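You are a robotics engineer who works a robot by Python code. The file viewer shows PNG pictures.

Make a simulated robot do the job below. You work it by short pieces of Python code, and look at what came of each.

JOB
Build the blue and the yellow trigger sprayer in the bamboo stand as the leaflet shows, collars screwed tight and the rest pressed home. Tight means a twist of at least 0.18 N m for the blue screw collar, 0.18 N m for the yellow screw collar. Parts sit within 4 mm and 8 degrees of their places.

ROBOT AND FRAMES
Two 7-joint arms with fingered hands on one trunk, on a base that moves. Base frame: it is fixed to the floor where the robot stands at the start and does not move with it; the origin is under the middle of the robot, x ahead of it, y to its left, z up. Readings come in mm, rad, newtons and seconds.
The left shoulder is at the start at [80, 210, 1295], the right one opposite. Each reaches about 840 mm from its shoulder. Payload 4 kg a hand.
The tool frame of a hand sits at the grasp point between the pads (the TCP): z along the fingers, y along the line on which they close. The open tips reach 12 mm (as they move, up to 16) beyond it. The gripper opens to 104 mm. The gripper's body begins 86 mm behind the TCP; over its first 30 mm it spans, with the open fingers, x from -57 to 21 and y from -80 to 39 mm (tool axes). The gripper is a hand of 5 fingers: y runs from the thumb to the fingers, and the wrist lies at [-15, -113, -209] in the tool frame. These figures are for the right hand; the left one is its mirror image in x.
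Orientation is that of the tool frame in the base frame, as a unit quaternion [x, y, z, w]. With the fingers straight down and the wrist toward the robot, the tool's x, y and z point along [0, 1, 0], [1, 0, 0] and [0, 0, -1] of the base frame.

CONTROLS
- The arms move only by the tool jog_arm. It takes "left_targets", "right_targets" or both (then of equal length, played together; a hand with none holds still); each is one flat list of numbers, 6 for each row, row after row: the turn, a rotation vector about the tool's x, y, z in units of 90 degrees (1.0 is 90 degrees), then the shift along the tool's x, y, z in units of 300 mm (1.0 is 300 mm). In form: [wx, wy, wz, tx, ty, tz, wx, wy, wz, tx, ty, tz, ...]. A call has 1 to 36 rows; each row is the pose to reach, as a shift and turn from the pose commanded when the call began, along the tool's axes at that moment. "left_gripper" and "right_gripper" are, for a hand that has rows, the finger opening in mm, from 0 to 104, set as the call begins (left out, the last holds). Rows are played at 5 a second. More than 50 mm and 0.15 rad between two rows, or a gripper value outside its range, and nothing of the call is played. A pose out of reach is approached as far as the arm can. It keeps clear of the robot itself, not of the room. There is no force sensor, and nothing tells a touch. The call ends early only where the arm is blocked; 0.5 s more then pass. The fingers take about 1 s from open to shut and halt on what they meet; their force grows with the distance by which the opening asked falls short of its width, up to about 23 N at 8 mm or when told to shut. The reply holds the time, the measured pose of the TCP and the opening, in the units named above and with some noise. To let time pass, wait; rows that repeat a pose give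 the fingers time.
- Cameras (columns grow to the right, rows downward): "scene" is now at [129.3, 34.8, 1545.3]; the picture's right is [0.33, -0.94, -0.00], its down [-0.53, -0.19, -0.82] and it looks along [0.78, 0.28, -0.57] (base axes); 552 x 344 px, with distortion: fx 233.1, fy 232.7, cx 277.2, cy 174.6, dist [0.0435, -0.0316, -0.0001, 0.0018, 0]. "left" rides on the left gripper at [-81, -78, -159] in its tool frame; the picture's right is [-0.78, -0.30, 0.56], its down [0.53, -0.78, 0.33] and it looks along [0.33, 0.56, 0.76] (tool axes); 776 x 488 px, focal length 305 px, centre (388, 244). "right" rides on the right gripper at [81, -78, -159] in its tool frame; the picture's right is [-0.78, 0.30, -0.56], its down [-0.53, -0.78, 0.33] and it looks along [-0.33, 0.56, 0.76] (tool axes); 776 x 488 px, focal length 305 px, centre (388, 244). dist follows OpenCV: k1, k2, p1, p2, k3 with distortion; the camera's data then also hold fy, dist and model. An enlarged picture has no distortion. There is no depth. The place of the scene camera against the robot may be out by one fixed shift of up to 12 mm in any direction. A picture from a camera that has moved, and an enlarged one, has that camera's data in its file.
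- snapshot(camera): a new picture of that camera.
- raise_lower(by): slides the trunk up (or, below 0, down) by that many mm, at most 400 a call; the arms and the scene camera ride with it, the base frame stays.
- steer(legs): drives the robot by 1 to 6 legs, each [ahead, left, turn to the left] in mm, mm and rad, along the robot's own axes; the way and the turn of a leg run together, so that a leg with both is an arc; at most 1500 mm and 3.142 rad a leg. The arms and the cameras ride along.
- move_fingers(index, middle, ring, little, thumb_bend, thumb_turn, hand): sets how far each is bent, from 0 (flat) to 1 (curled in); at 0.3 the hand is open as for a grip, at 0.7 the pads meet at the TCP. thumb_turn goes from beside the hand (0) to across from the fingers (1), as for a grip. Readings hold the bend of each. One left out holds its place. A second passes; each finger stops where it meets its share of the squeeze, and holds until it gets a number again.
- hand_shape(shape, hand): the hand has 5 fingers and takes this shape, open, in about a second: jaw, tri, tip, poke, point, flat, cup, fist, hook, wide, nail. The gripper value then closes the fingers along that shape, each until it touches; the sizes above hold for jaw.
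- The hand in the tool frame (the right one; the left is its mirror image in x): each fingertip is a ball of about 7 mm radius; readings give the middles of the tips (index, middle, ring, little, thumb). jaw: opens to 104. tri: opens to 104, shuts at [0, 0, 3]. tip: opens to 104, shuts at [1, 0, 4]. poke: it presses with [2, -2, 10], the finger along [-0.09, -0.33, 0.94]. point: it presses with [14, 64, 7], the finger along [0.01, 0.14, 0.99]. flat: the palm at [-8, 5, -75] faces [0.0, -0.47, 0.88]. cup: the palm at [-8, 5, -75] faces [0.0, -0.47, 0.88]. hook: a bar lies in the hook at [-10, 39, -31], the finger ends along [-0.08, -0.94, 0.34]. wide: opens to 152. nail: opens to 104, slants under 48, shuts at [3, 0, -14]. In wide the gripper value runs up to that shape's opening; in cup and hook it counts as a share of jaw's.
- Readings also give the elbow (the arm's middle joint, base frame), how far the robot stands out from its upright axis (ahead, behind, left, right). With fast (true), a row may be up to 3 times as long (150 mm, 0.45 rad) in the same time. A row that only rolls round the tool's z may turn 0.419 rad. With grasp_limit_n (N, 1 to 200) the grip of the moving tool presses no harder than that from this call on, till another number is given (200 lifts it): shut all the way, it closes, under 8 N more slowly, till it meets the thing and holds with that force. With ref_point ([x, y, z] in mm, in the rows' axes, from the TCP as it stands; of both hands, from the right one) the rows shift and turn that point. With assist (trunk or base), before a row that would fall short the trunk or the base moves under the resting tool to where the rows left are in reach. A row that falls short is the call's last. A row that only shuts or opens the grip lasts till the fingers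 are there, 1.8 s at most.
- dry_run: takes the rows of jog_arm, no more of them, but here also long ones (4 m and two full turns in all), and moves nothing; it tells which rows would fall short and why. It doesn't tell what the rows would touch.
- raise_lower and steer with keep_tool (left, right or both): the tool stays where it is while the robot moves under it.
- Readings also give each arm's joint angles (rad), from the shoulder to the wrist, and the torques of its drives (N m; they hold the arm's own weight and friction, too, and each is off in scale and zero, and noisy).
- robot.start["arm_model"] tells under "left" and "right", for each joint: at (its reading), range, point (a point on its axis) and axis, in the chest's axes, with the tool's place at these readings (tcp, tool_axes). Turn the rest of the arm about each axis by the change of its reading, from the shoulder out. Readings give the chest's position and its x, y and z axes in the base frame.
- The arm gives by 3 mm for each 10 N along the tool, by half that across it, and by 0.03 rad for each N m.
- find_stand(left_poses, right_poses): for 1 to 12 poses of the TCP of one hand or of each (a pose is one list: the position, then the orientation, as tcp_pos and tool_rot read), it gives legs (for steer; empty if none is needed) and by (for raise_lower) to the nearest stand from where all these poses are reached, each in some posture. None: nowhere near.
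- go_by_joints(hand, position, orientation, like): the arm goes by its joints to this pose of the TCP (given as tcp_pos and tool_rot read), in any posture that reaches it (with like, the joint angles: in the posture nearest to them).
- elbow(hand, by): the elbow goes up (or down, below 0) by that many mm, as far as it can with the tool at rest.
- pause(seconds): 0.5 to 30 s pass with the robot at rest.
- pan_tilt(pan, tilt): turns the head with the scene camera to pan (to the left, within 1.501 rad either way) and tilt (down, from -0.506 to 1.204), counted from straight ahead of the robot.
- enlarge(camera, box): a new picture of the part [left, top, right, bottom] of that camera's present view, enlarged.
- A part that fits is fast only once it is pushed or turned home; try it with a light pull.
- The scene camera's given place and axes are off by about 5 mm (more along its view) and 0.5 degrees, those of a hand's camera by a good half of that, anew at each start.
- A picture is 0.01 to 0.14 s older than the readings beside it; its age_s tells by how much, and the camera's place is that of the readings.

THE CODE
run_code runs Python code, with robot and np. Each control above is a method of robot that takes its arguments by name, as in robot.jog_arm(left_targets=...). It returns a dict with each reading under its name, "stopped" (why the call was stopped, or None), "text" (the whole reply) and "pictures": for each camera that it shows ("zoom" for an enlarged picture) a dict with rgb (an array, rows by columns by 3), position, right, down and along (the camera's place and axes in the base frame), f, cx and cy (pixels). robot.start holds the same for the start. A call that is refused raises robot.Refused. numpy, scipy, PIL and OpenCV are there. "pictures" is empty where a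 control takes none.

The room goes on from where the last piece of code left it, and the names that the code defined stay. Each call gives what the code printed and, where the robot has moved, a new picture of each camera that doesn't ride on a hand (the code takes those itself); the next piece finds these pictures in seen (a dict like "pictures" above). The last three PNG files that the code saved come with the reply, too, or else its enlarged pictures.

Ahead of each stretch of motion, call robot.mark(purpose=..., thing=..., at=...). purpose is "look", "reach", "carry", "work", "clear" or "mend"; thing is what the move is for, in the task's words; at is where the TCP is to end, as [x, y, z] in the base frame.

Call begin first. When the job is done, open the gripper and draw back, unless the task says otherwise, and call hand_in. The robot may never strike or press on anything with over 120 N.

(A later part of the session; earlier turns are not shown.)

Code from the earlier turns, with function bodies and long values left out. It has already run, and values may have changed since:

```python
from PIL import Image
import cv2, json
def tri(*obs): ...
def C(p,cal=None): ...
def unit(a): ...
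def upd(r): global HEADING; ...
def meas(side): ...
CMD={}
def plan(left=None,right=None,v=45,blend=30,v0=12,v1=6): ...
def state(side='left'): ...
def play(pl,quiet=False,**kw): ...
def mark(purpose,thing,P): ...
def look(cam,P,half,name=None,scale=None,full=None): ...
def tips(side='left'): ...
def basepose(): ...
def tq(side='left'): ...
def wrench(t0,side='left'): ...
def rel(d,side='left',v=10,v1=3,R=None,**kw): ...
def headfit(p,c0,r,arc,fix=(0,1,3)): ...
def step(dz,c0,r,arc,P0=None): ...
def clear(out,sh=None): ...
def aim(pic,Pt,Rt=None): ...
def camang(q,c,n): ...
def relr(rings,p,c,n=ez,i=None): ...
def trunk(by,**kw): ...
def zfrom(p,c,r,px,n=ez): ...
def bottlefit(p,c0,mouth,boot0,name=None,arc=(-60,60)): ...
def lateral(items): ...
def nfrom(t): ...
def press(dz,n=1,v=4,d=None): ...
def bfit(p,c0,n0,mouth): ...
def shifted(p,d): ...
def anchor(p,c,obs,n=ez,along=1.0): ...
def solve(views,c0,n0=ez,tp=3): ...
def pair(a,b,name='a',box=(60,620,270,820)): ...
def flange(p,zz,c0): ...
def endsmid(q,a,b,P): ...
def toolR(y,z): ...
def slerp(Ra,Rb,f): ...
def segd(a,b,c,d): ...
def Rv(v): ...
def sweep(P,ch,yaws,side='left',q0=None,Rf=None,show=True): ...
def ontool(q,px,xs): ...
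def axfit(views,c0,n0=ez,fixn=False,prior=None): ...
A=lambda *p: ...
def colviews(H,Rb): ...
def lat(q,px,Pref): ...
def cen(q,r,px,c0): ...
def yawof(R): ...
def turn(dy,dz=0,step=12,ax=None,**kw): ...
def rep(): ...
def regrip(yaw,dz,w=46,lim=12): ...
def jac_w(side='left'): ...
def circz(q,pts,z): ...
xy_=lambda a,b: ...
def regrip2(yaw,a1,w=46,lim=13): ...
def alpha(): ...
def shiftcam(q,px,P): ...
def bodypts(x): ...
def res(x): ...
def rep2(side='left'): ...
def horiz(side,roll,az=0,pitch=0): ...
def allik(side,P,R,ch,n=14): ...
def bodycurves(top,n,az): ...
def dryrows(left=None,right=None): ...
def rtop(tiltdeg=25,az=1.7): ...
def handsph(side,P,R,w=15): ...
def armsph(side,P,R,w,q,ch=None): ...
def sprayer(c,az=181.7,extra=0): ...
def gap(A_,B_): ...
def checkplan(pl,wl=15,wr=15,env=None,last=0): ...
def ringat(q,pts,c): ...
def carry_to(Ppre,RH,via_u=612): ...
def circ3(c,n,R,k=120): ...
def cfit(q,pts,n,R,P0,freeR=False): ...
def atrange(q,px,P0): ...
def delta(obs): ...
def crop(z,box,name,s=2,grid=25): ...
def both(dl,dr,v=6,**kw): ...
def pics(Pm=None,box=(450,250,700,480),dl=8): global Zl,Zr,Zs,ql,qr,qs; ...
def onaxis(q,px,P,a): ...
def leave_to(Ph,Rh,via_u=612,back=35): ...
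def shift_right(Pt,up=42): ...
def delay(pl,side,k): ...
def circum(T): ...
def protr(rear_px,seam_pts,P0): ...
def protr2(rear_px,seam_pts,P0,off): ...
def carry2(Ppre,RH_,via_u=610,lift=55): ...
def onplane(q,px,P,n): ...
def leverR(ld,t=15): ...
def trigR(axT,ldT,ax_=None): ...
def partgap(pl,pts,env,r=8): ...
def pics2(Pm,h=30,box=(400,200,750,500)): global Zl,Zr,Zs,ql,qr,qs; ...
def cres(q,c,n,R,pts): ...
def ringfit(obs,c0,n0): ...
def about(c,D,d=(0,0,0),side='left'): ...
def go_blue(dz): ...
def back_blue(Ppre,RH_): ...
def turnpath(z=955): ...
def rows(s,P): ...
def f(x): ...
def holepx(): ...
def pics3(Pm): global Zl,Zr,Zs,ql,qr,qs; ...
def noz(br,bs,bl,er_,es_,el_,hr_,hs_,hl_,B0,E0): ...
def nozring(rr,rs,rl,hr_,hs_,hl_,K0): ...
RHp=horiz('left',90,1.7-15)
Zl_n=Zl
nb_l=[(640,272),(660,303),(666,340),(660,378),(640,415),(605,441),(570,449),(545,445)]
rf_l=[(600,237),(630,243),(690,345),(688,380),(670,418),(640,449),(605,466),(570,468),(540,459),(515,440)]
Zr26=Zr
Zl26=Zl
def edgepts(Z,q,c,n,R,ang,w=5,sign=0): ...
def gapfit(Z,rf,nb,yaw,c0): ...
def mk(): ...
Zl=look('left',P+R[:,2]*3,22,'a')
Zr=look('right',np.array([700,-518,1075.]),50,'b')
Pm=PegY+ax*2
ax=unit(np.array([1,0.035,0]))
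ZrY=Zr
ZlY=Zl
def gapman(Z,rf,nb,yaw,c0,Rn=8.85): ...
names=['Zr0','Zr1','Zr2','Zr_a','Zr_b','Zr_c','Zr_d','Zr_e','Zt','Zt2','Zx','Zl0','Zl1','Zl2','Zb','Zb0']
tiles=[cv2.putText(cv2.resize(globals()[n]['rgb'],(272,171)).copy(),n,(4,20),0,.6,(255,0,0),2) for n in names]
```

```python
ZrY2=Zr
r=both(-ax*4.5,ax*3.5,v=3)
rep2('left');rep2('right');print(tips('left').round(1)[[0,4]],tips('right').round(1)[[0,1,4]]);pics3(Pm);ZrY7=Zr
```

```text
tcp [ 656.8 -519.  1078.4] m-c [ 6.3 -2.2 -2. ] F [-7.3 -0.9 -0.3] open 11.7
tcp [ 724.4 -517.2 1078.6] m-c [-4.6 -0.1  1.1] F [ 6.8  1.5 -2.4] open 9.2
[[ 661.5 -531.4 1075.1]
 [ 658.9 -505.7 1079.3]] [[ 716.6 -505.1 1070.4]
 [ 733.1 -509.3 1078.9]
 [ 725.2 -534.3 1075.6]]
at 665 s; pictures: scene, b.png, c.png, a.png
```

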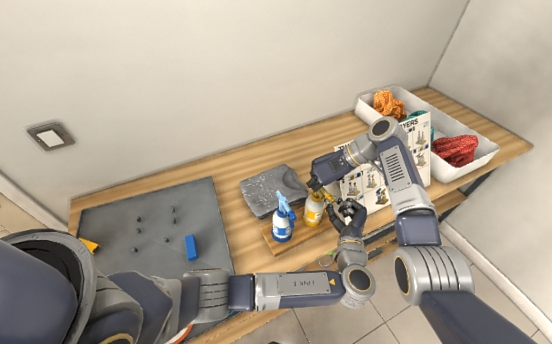

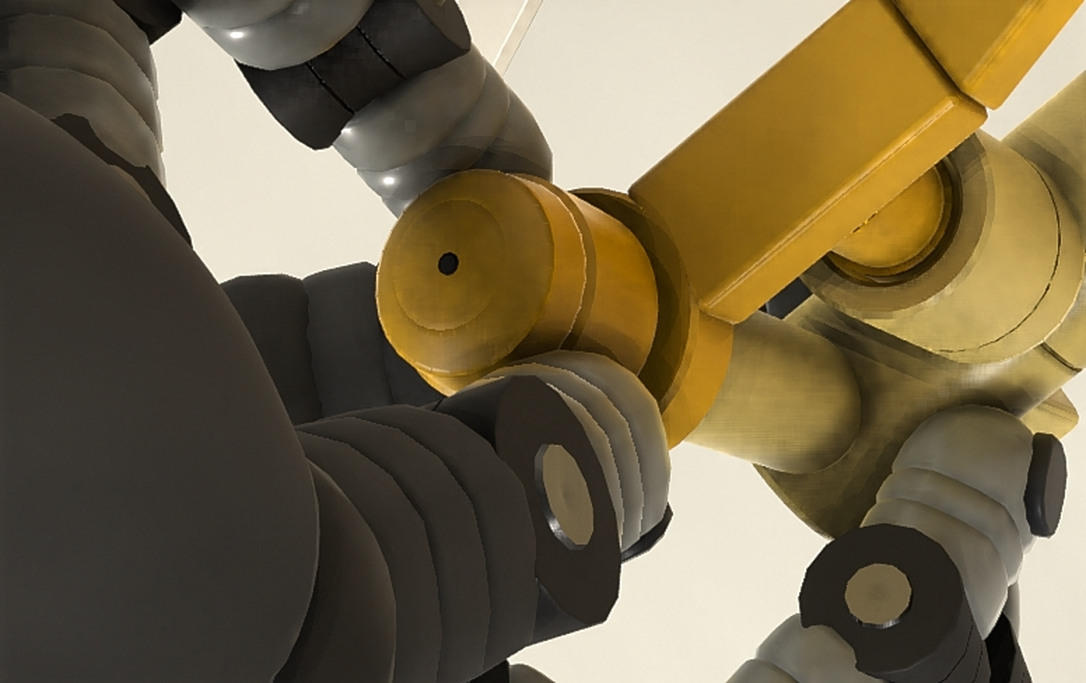

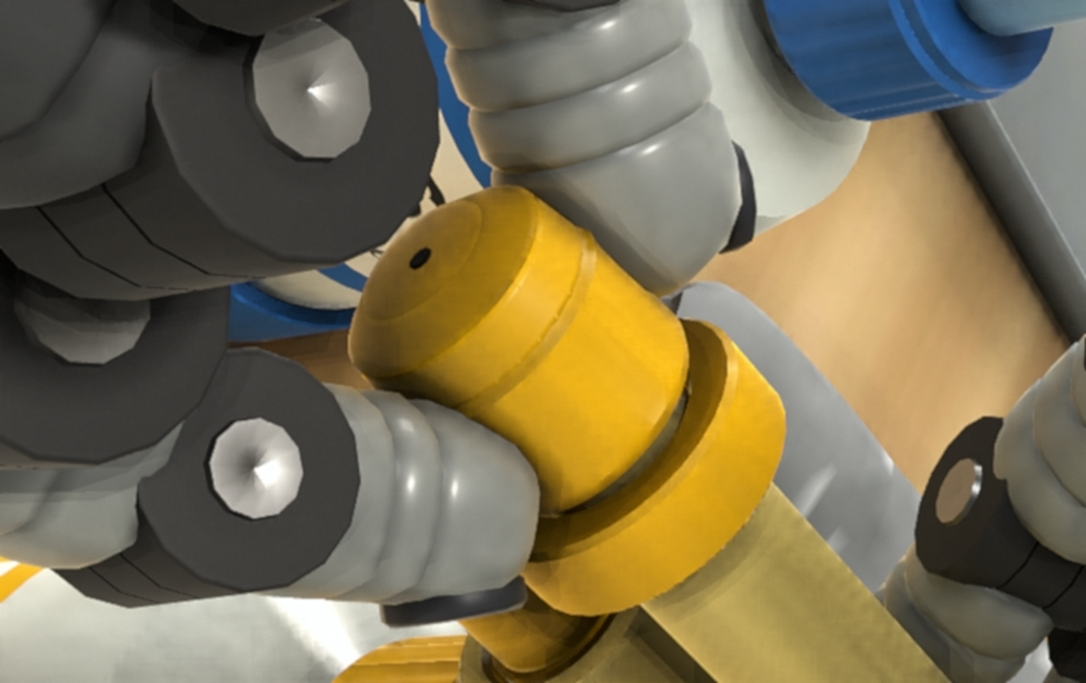

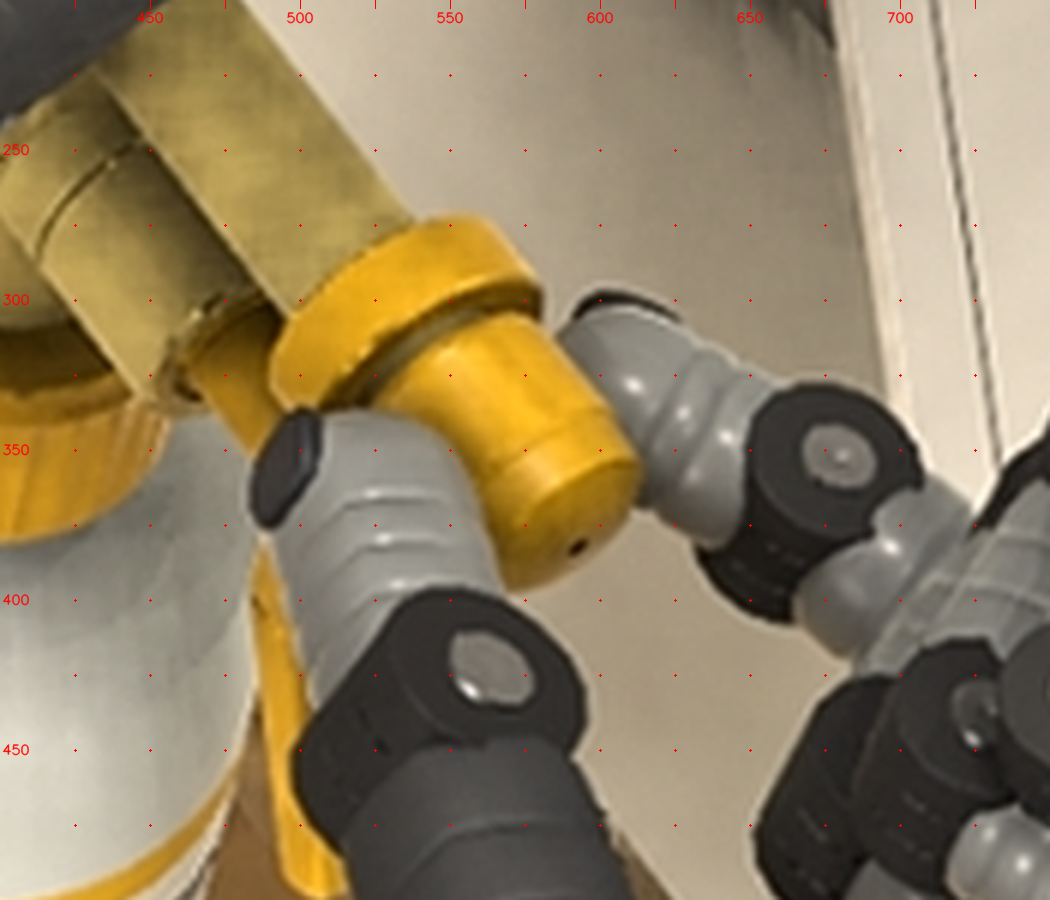

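```python
mark('work','yellow nozzle',[628,-517,1078])
r=both(ax*5.5,-ax*4,v=5)
p,R=CMD['left'];print(p,CMD['right'][0])
r=play(plan(left=[(p-ax*1,R),(p-ax*18,R),(np.array([626,-513.5,1081.0]),RHp)],v=12,v0=2,v1=4,blend=6),quiet=True,left_gripper=32)
r=upd(robot.hand_shape(shape='poke',hand='left'))
T0=tq('left');TR0=tq('right');state('left');print(tips('left')[0].round(1))
Zr=look('right',Pm-ax*10,24,'a');qr=C(Zr);Zs=look('scene',Pm-ax*10,25,None);qs=C(Zs);crop(Zs,(400,200,750,500),'b',3)
```

```text
[ 655.99 -516.6  1080.36] [ 725.   -517.27 1077.5 ]
t 670.2 left tcp [ 627.1 -517.  1079.2] meas-cmd [ 1.1 -3.5 -1.8] rot [ 0.09  0.06 -0.11] open 0.0 q [0.183, 0.159, -1.246, 1.436, -1.48, -0.953, 0.101] elb [ 527.  -67. 1099.] chest z 1396.6
[ 630.7 -520.3 1077.7]
at 670 s; pictures: scene, a.png, b.png
```

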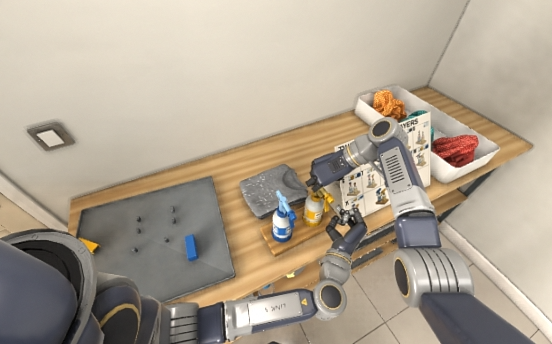

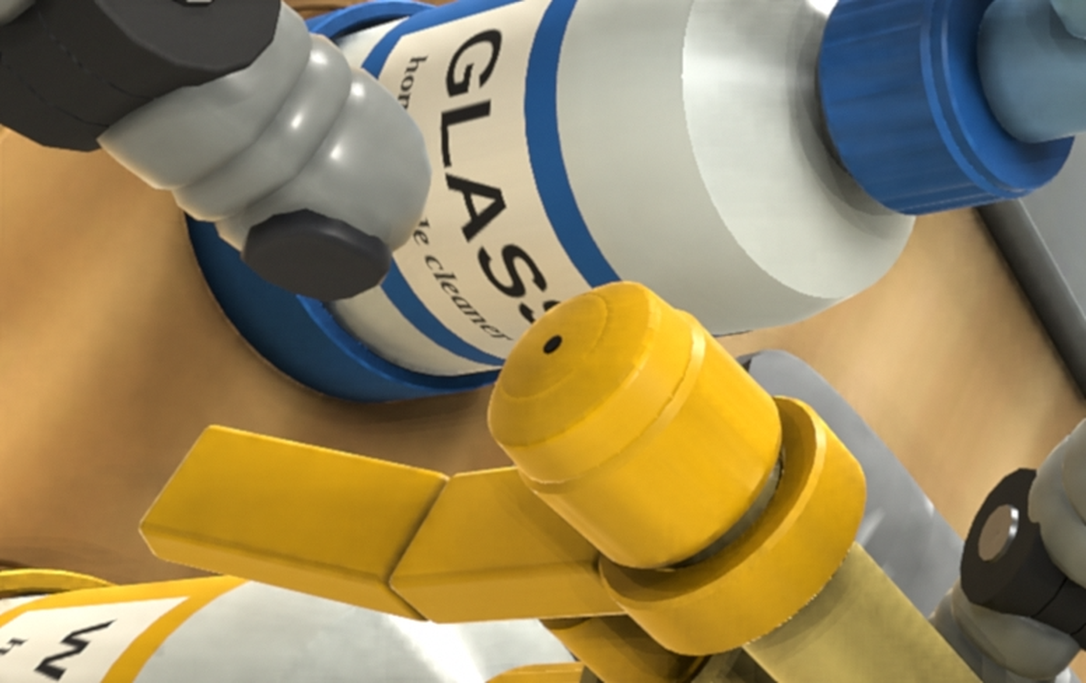

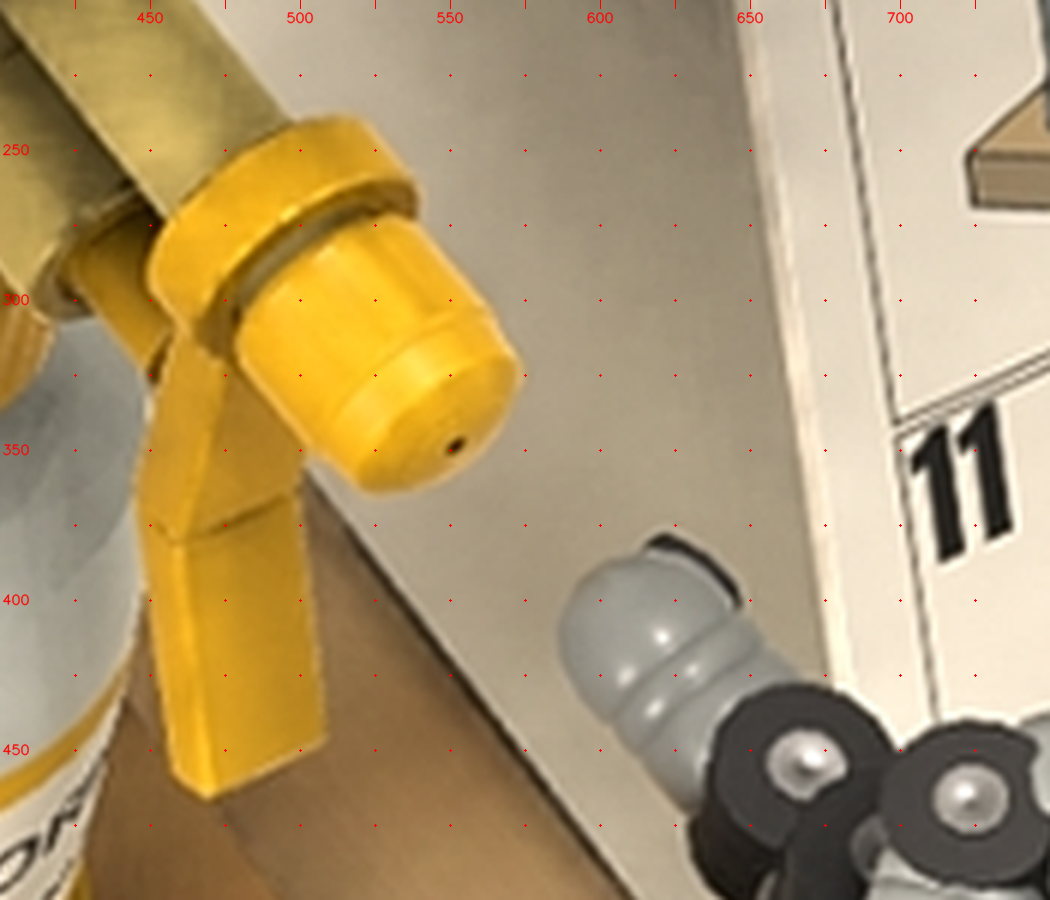

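```python
Hh,e=tri((qr,552,344),(qs,552,348));print(Hh.round(1),e)
F_,e=tri((qr,337,166),(qs,617,414));print(F_.round(1),e)
print(delta([(qr,atrange(qr,(337,166),F_),atrange(qr,(552,344),Hh),1),(qs,atrange(qs,(617,414),F_),atrange(qs,(552,348),Hh),1)]))
nozring([(865,490),(852,545),(808,605),(750,643)],[(455,275),(478,254),(502,241),(516,239)],None,(552,344),(552,348),None,Hh+ax*24)
crop(Zr,(560,360,900,680),'a',3)
```

```text
[ 650.4 -518.6 1078.7] [0.5, 0.5]
[ 629.3 -521.6 1078.3] [1.0, 1.0]
(array([21.18,  3.12,  0.17]), array([[ 0.47, -0.04,  0.25],
       [-0.47,  0.04, -0.25]]))
[ 675.6 -517.9 1079.6] 0.9
[ 675.4 -517.1 1078.8] 0.8
hole->ring back (array([25.5 ,  1.25, -0.01]), array([[ 0.07, -0.02,  0.05],
       [-0.07,  0.02, -0.05]]))
at 670 s; pictures: a.png
```

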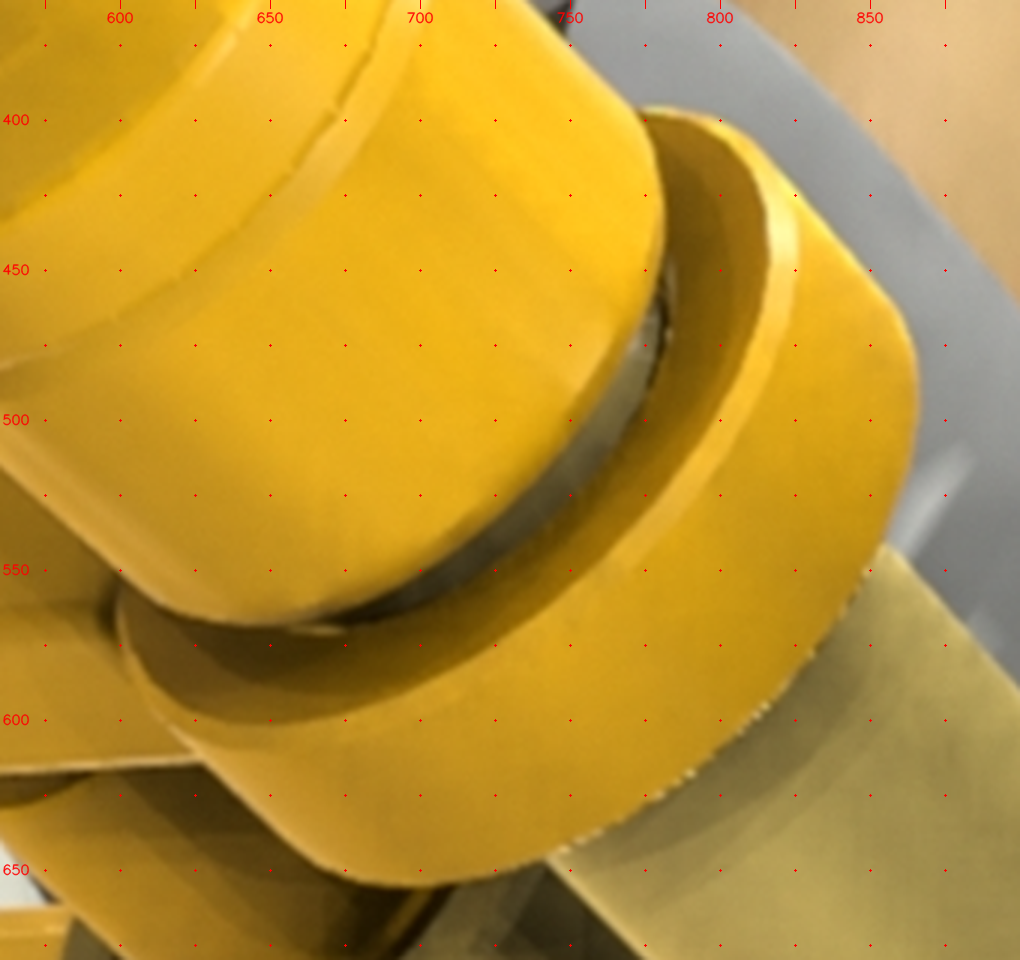

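```python
gapman(Zr,[(806,408),(816,440),(810,475),(790,515),(755,552),(715,582),(680,597),(645,601),(620,592)],[(776,405),(781,435),(772,470),(752,502),(725,535),(690,559),(650,569),(620,564)],2,np.array([668,-518,1079.]))
p,R=CMD['left'];p2,R2=CMD['right'];cor=np.array([0,2.0,0.0])
mark('work','yellow nozzle',meas('left')[0]+cor+ax*16)
r=play(plan(left=[(p+cor+ax*9,R),(p+cor+ax*14,R),(p+cor+ax*23+[0,1.2,0],R)],right=[(p2-ax*4.5,R2)],v=5,v0=4,v1=2,blend=3),quiet=True)
rep2('left');rep2('right');print(tips('left')[0].round(1),tips('right').round(1)[[0,1,4]]);pics3(Pm-ax*4)
```

```text
gap 2.25 lateral -0.19 1.4 3.5 view angle 56.8
tcp [ 643.7 -515.7 1079.8] m-c [-5.3 -6.2 -1.2] F [10.5 -0.6 -0.8] open 0.0
tcp [ 723.4 -517.4 1078.4] m-c [ 2.9 -0.   0.9] F [-7.7 -2.7 -1.9] open 9.3
[ 645.6 -517.1 1077.9] [[ 716.9 -505.9 1071.6]
 [ 734.1 -508.7 1079.2]
 [ 726.5 -533.1 1076.9]]
at 672 s; pictures: scene, b.png, c.png, a.png
```

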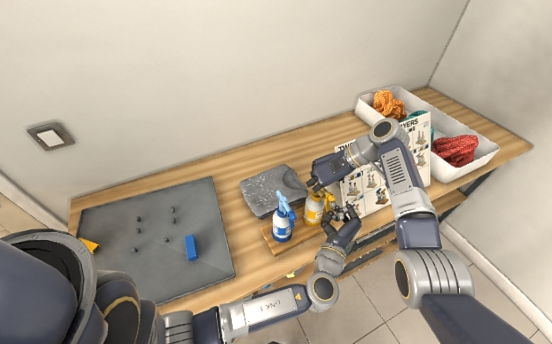

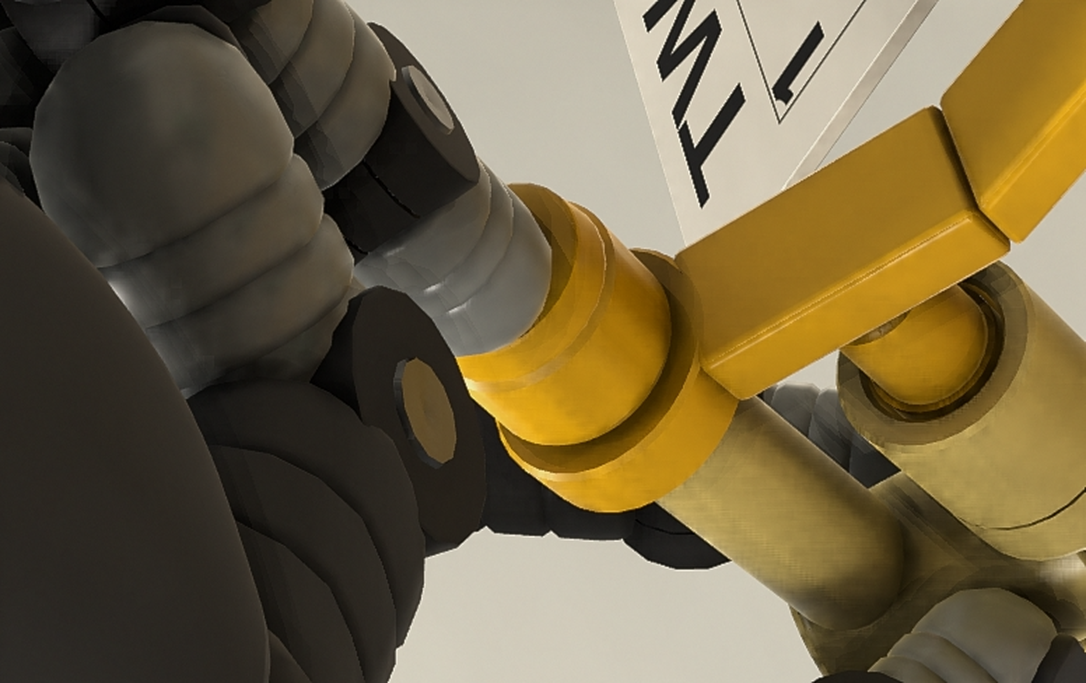

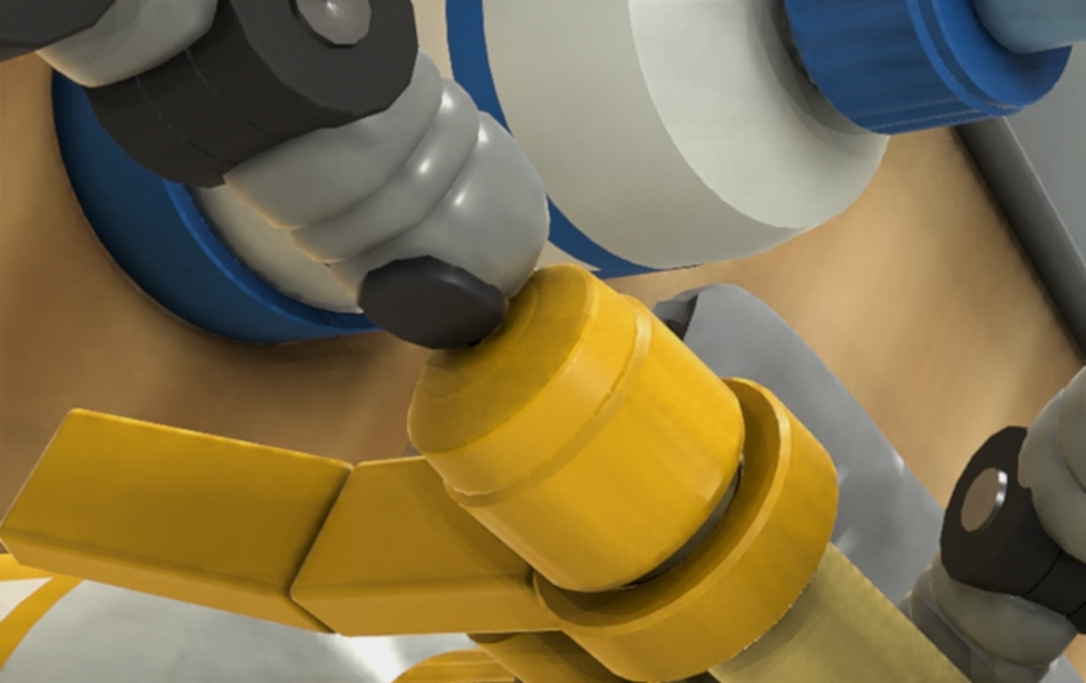

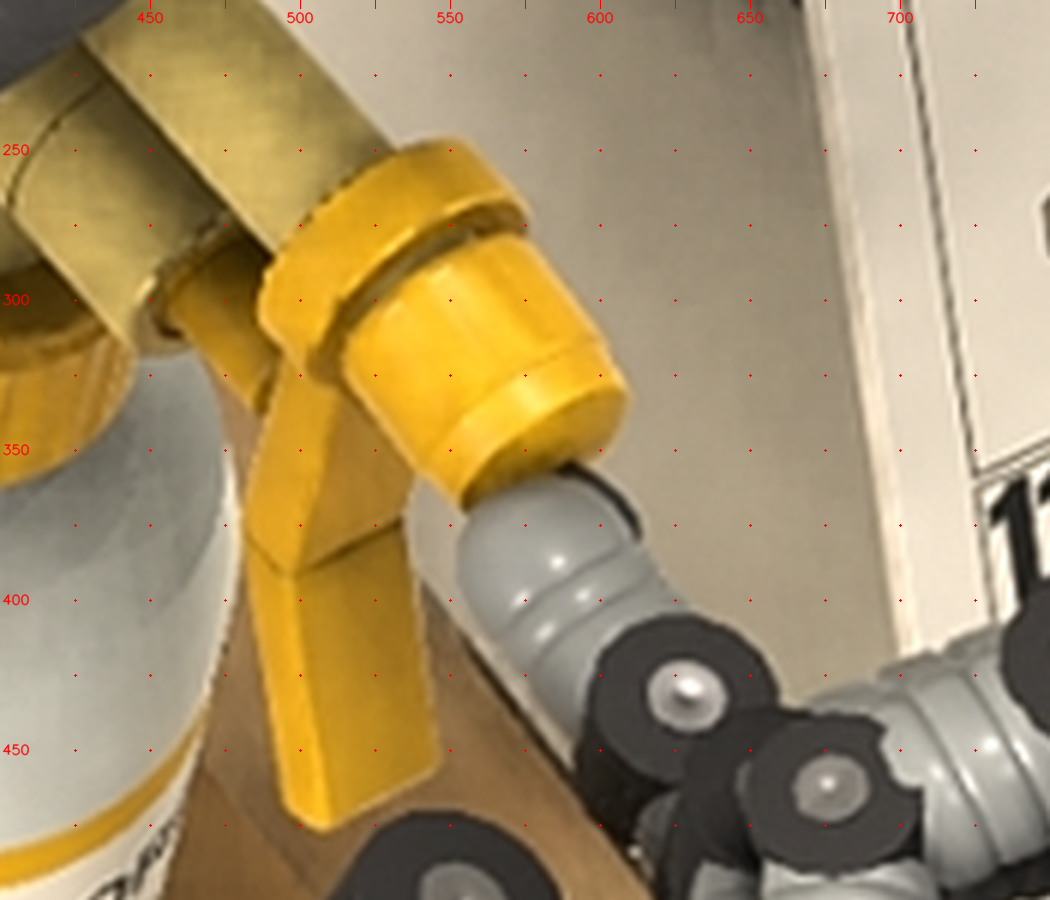

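```python
Zr10=Zr
r=both(ax*6+[0,-1.2,0.3],-ax*4,v=3)
rep2('left');rep2('right');print(tips('left')[0].round(1),tips('right').round(1)[[0,1,4]]);pics3(Pm-ax*4)
```

```text
tcp [ 644.4 -516.9 1079.6] m-c [-10.6  -6.5  -1.7] F [17.3  2.8 -0.7] open 0.0
tcp [ 723.1 -514.1 1080.4] m-c [6.6 3.5 2.9] F [-13.2  -5.7  -4.2] open 8.3
[ 648.4 -520.5 1077.6] [[ 716.3 -503.6 1072.5]
 [ 732.6 -505.  1080.1]
 [ 727.8 -530.3 1079.2]]
at 673 s; pictures: scene, b.png, c.png, a.png
```

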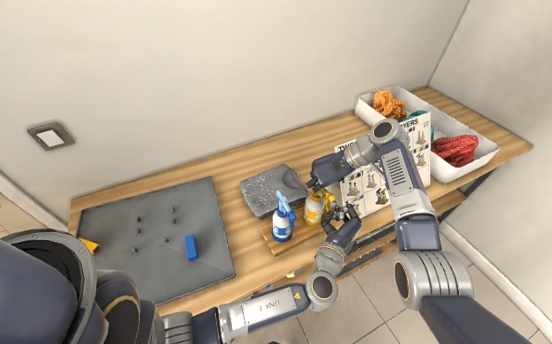

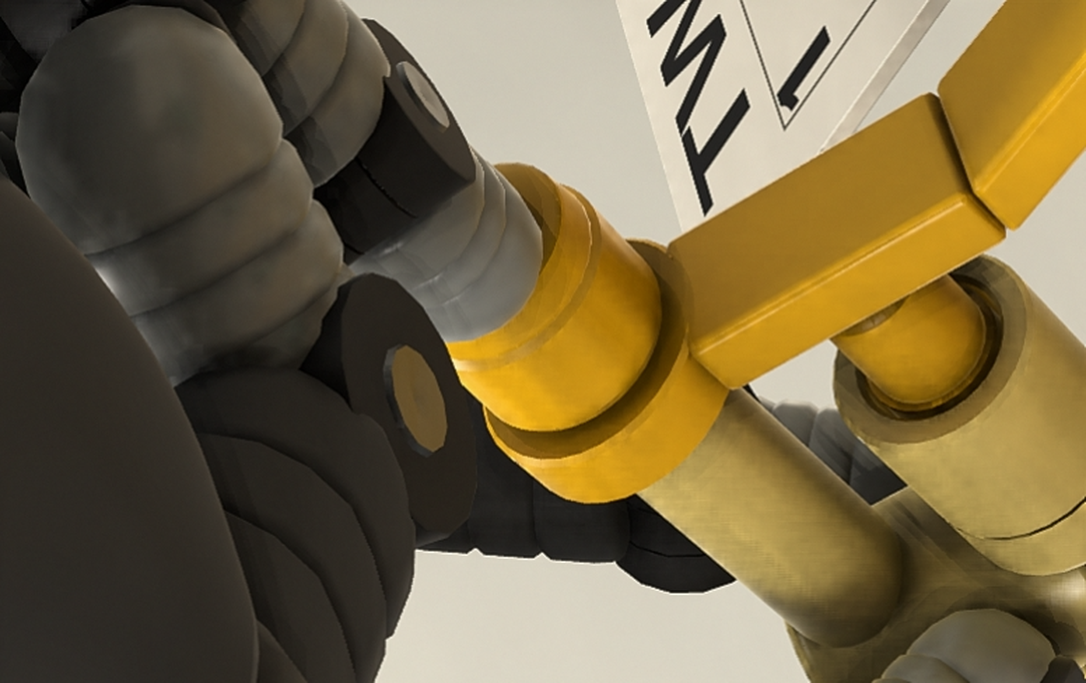

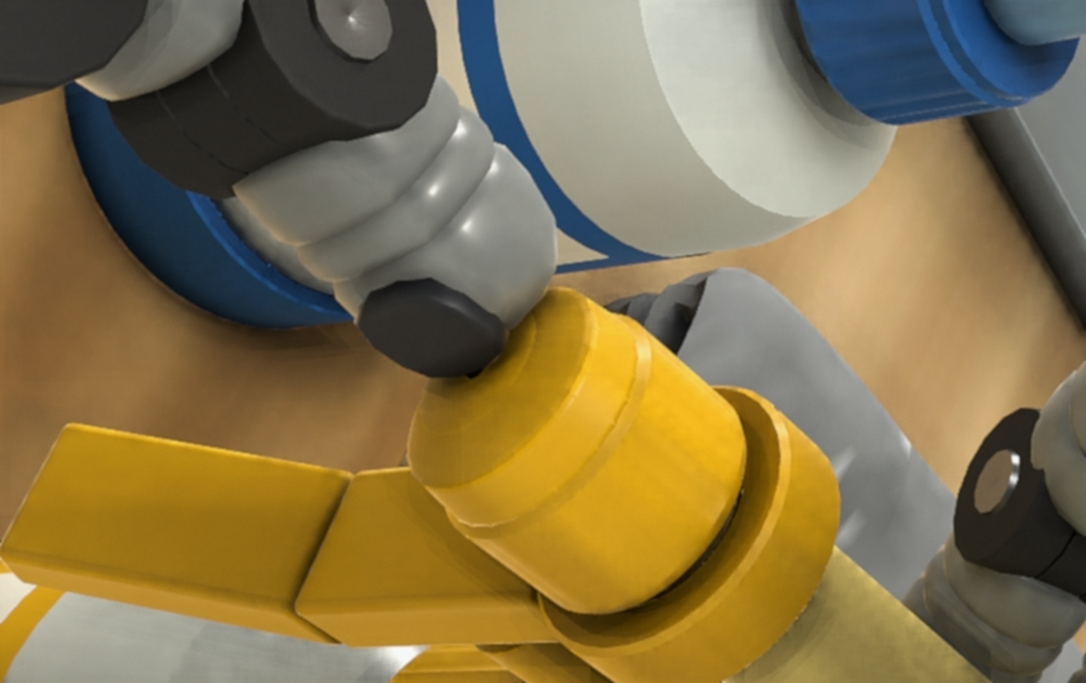

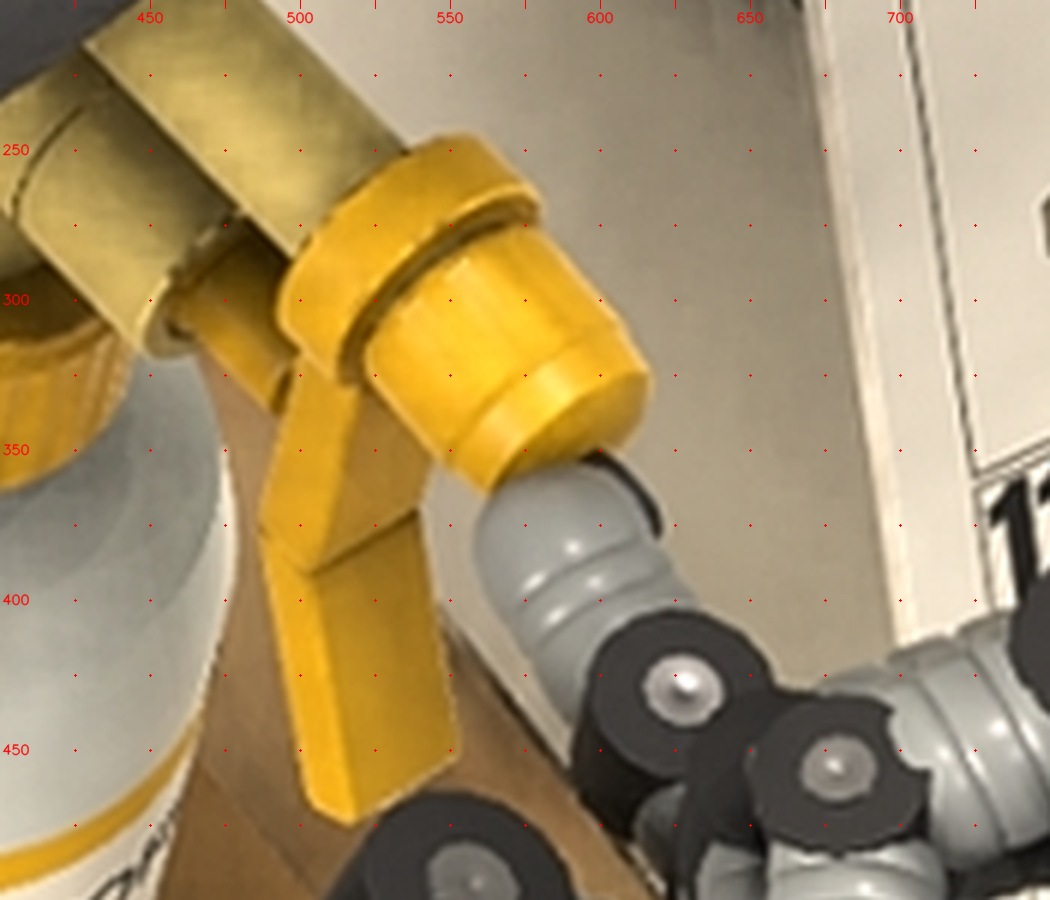

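```python
Zr17=Zr;crop(Zr,(520,360,860,680),'a',3)
```

```text
at 673 s; pictures: a.png
```

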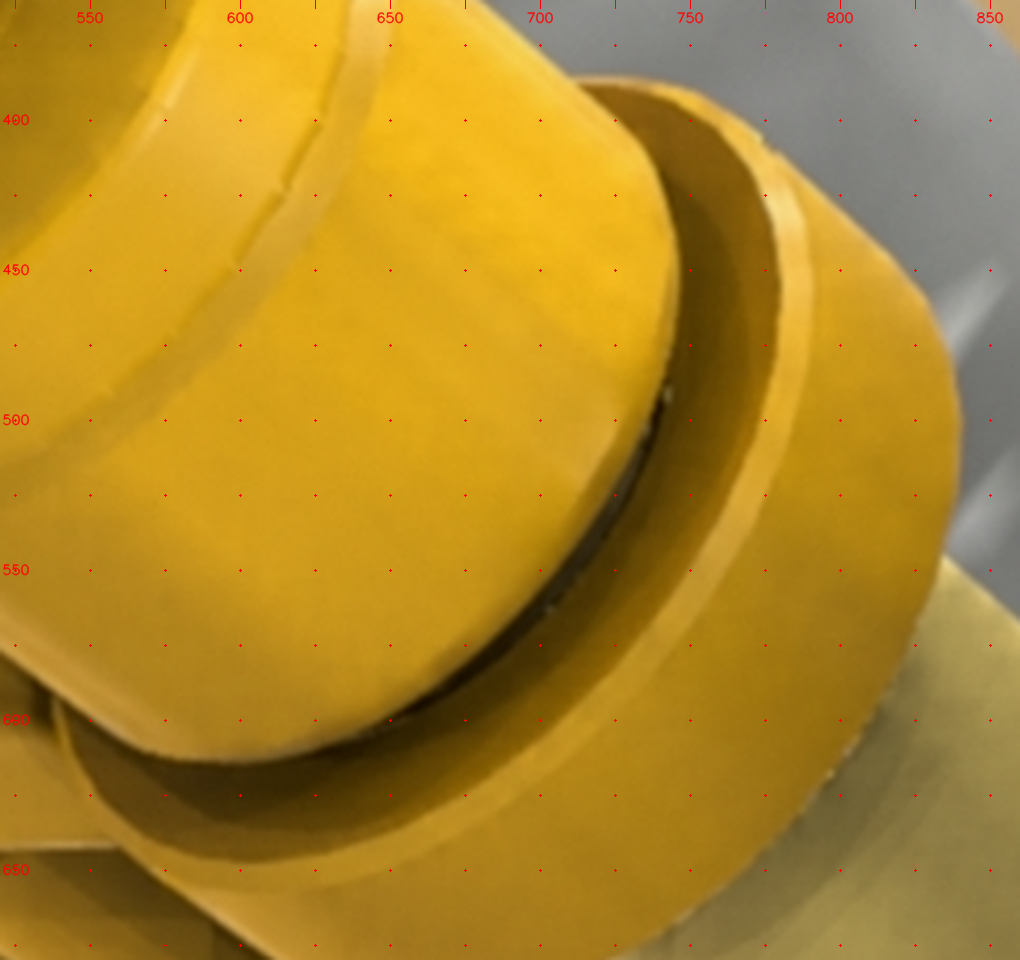

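```python
gapman(Zr17,[(760,403),(776,430),(780,460),(772,500),(755,540),(725,585),(690,616),(650,639),(605,648),(570,638)],[(738,415),(747,450),(740,490),(722,528),(700,560),(665,591),(630,609),(595,614),(570,610)],6,np.array([669,-520,1079.]))
r=both(ax*2.5+[0,2.2,0.3],-ax*2+[0,-3,-0.8],v=2)
rep2('left');rep2('right');print(tips('left')[0].round(1),tips('right').round(1)[[0,1,4]]);pics3(Pm-ax*4)
```

```text
gap 1.85 lateral -0.03 3.9 1.7 view angle 52.6
tcp [ 643.5 -514.6 1078.2] m-c [-14.   -6.4  -3.4] F [22.   2.7 -0.6] open 0.0
tcp [ 720.8 -517.5 1078.7] m-c [6.2 3.2 2. ] F [-16.6  -6.1  -5.4] open 8.5
[ 647.  -516.  1076.1] [[ 715.  -505.1 1071.7]
 [ 730.3 -508.4 1078.5]
 [ 725.5 -533.8 1077.5]]
at 674 s; pictures: scene, b.png, c.png, a.png
```

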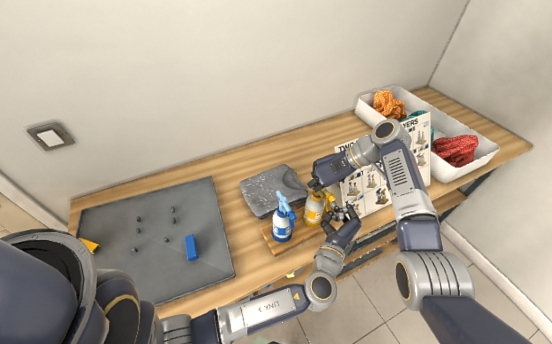

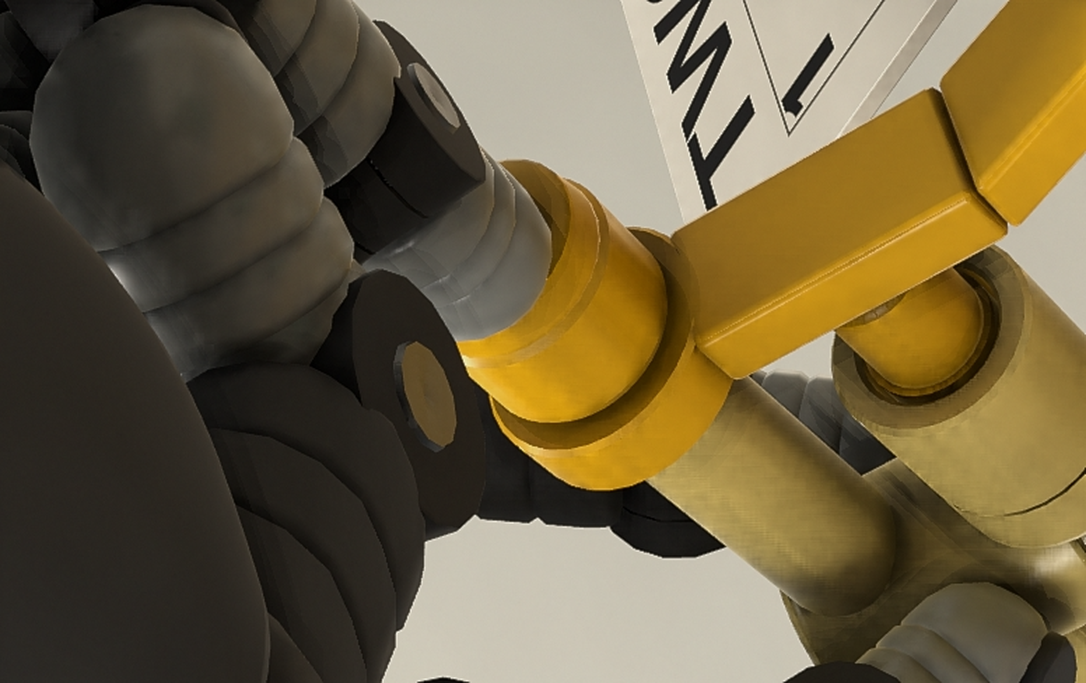

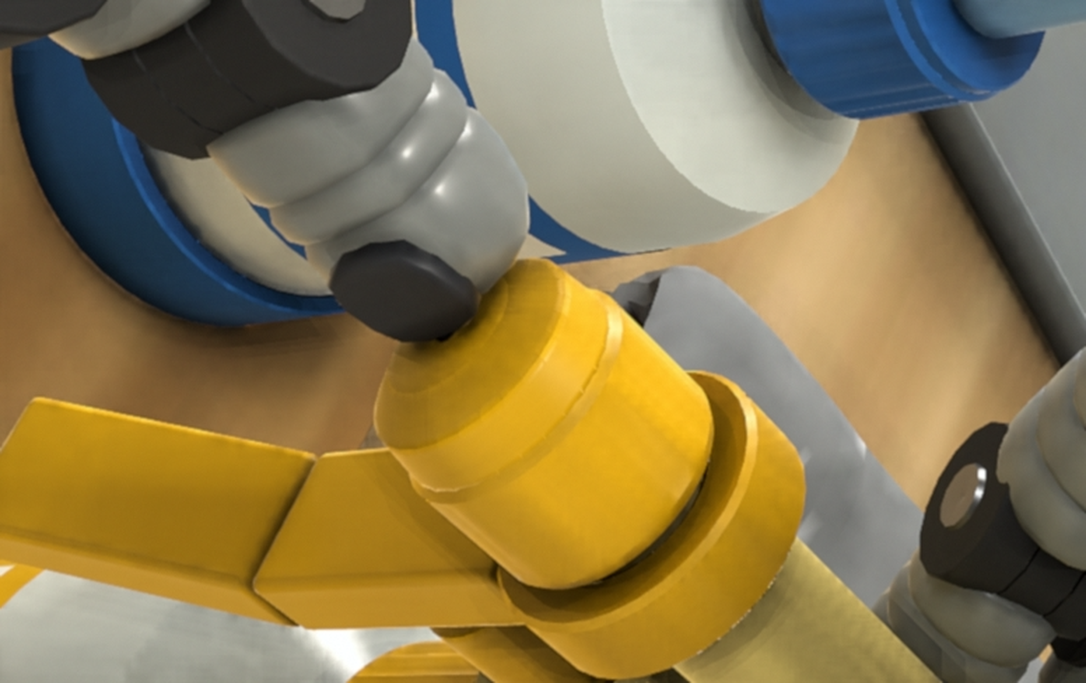

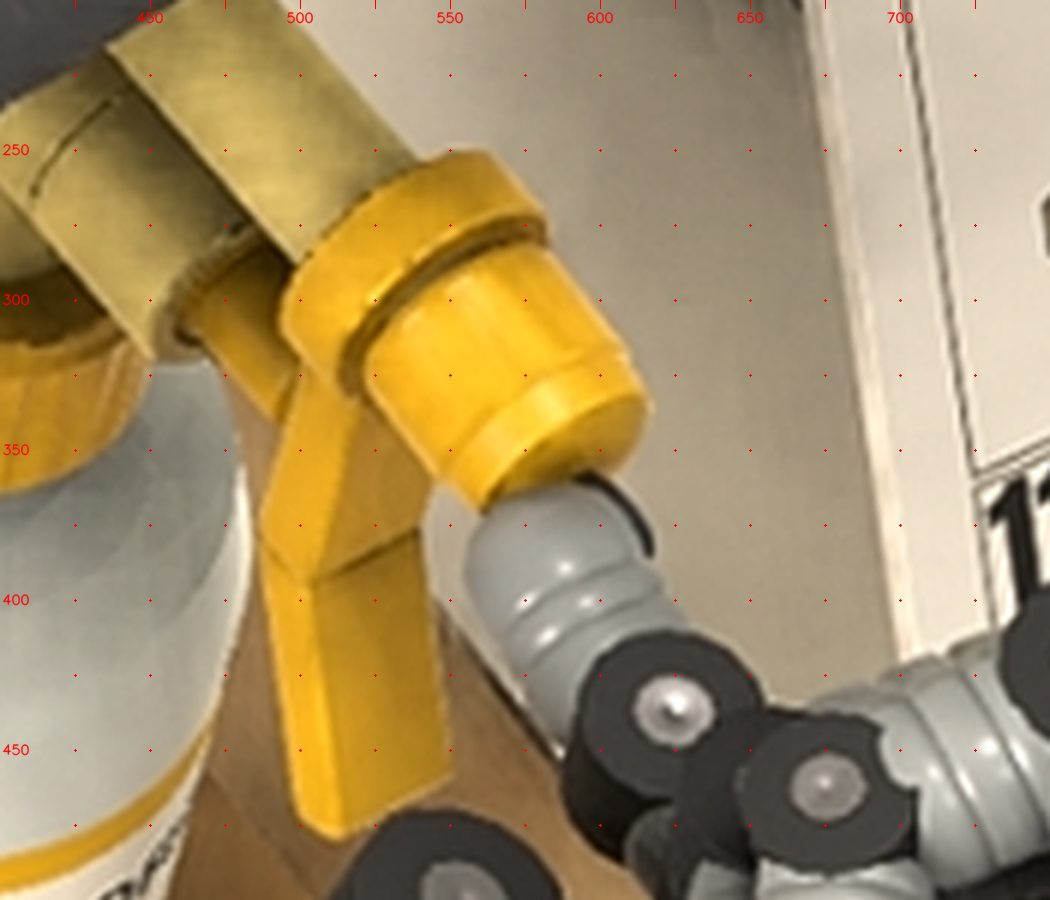

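```python
Zr22=Zr;Zl22=Zl;crop(Zr,(480,350,820,680),'a',3);crop(Zl,(470,200,770,500),'b',3);crop(Zl26,(500,220,800,520),'c',3)
```

```text
at 674 s; pictures: a.png, b.png, c.png
```

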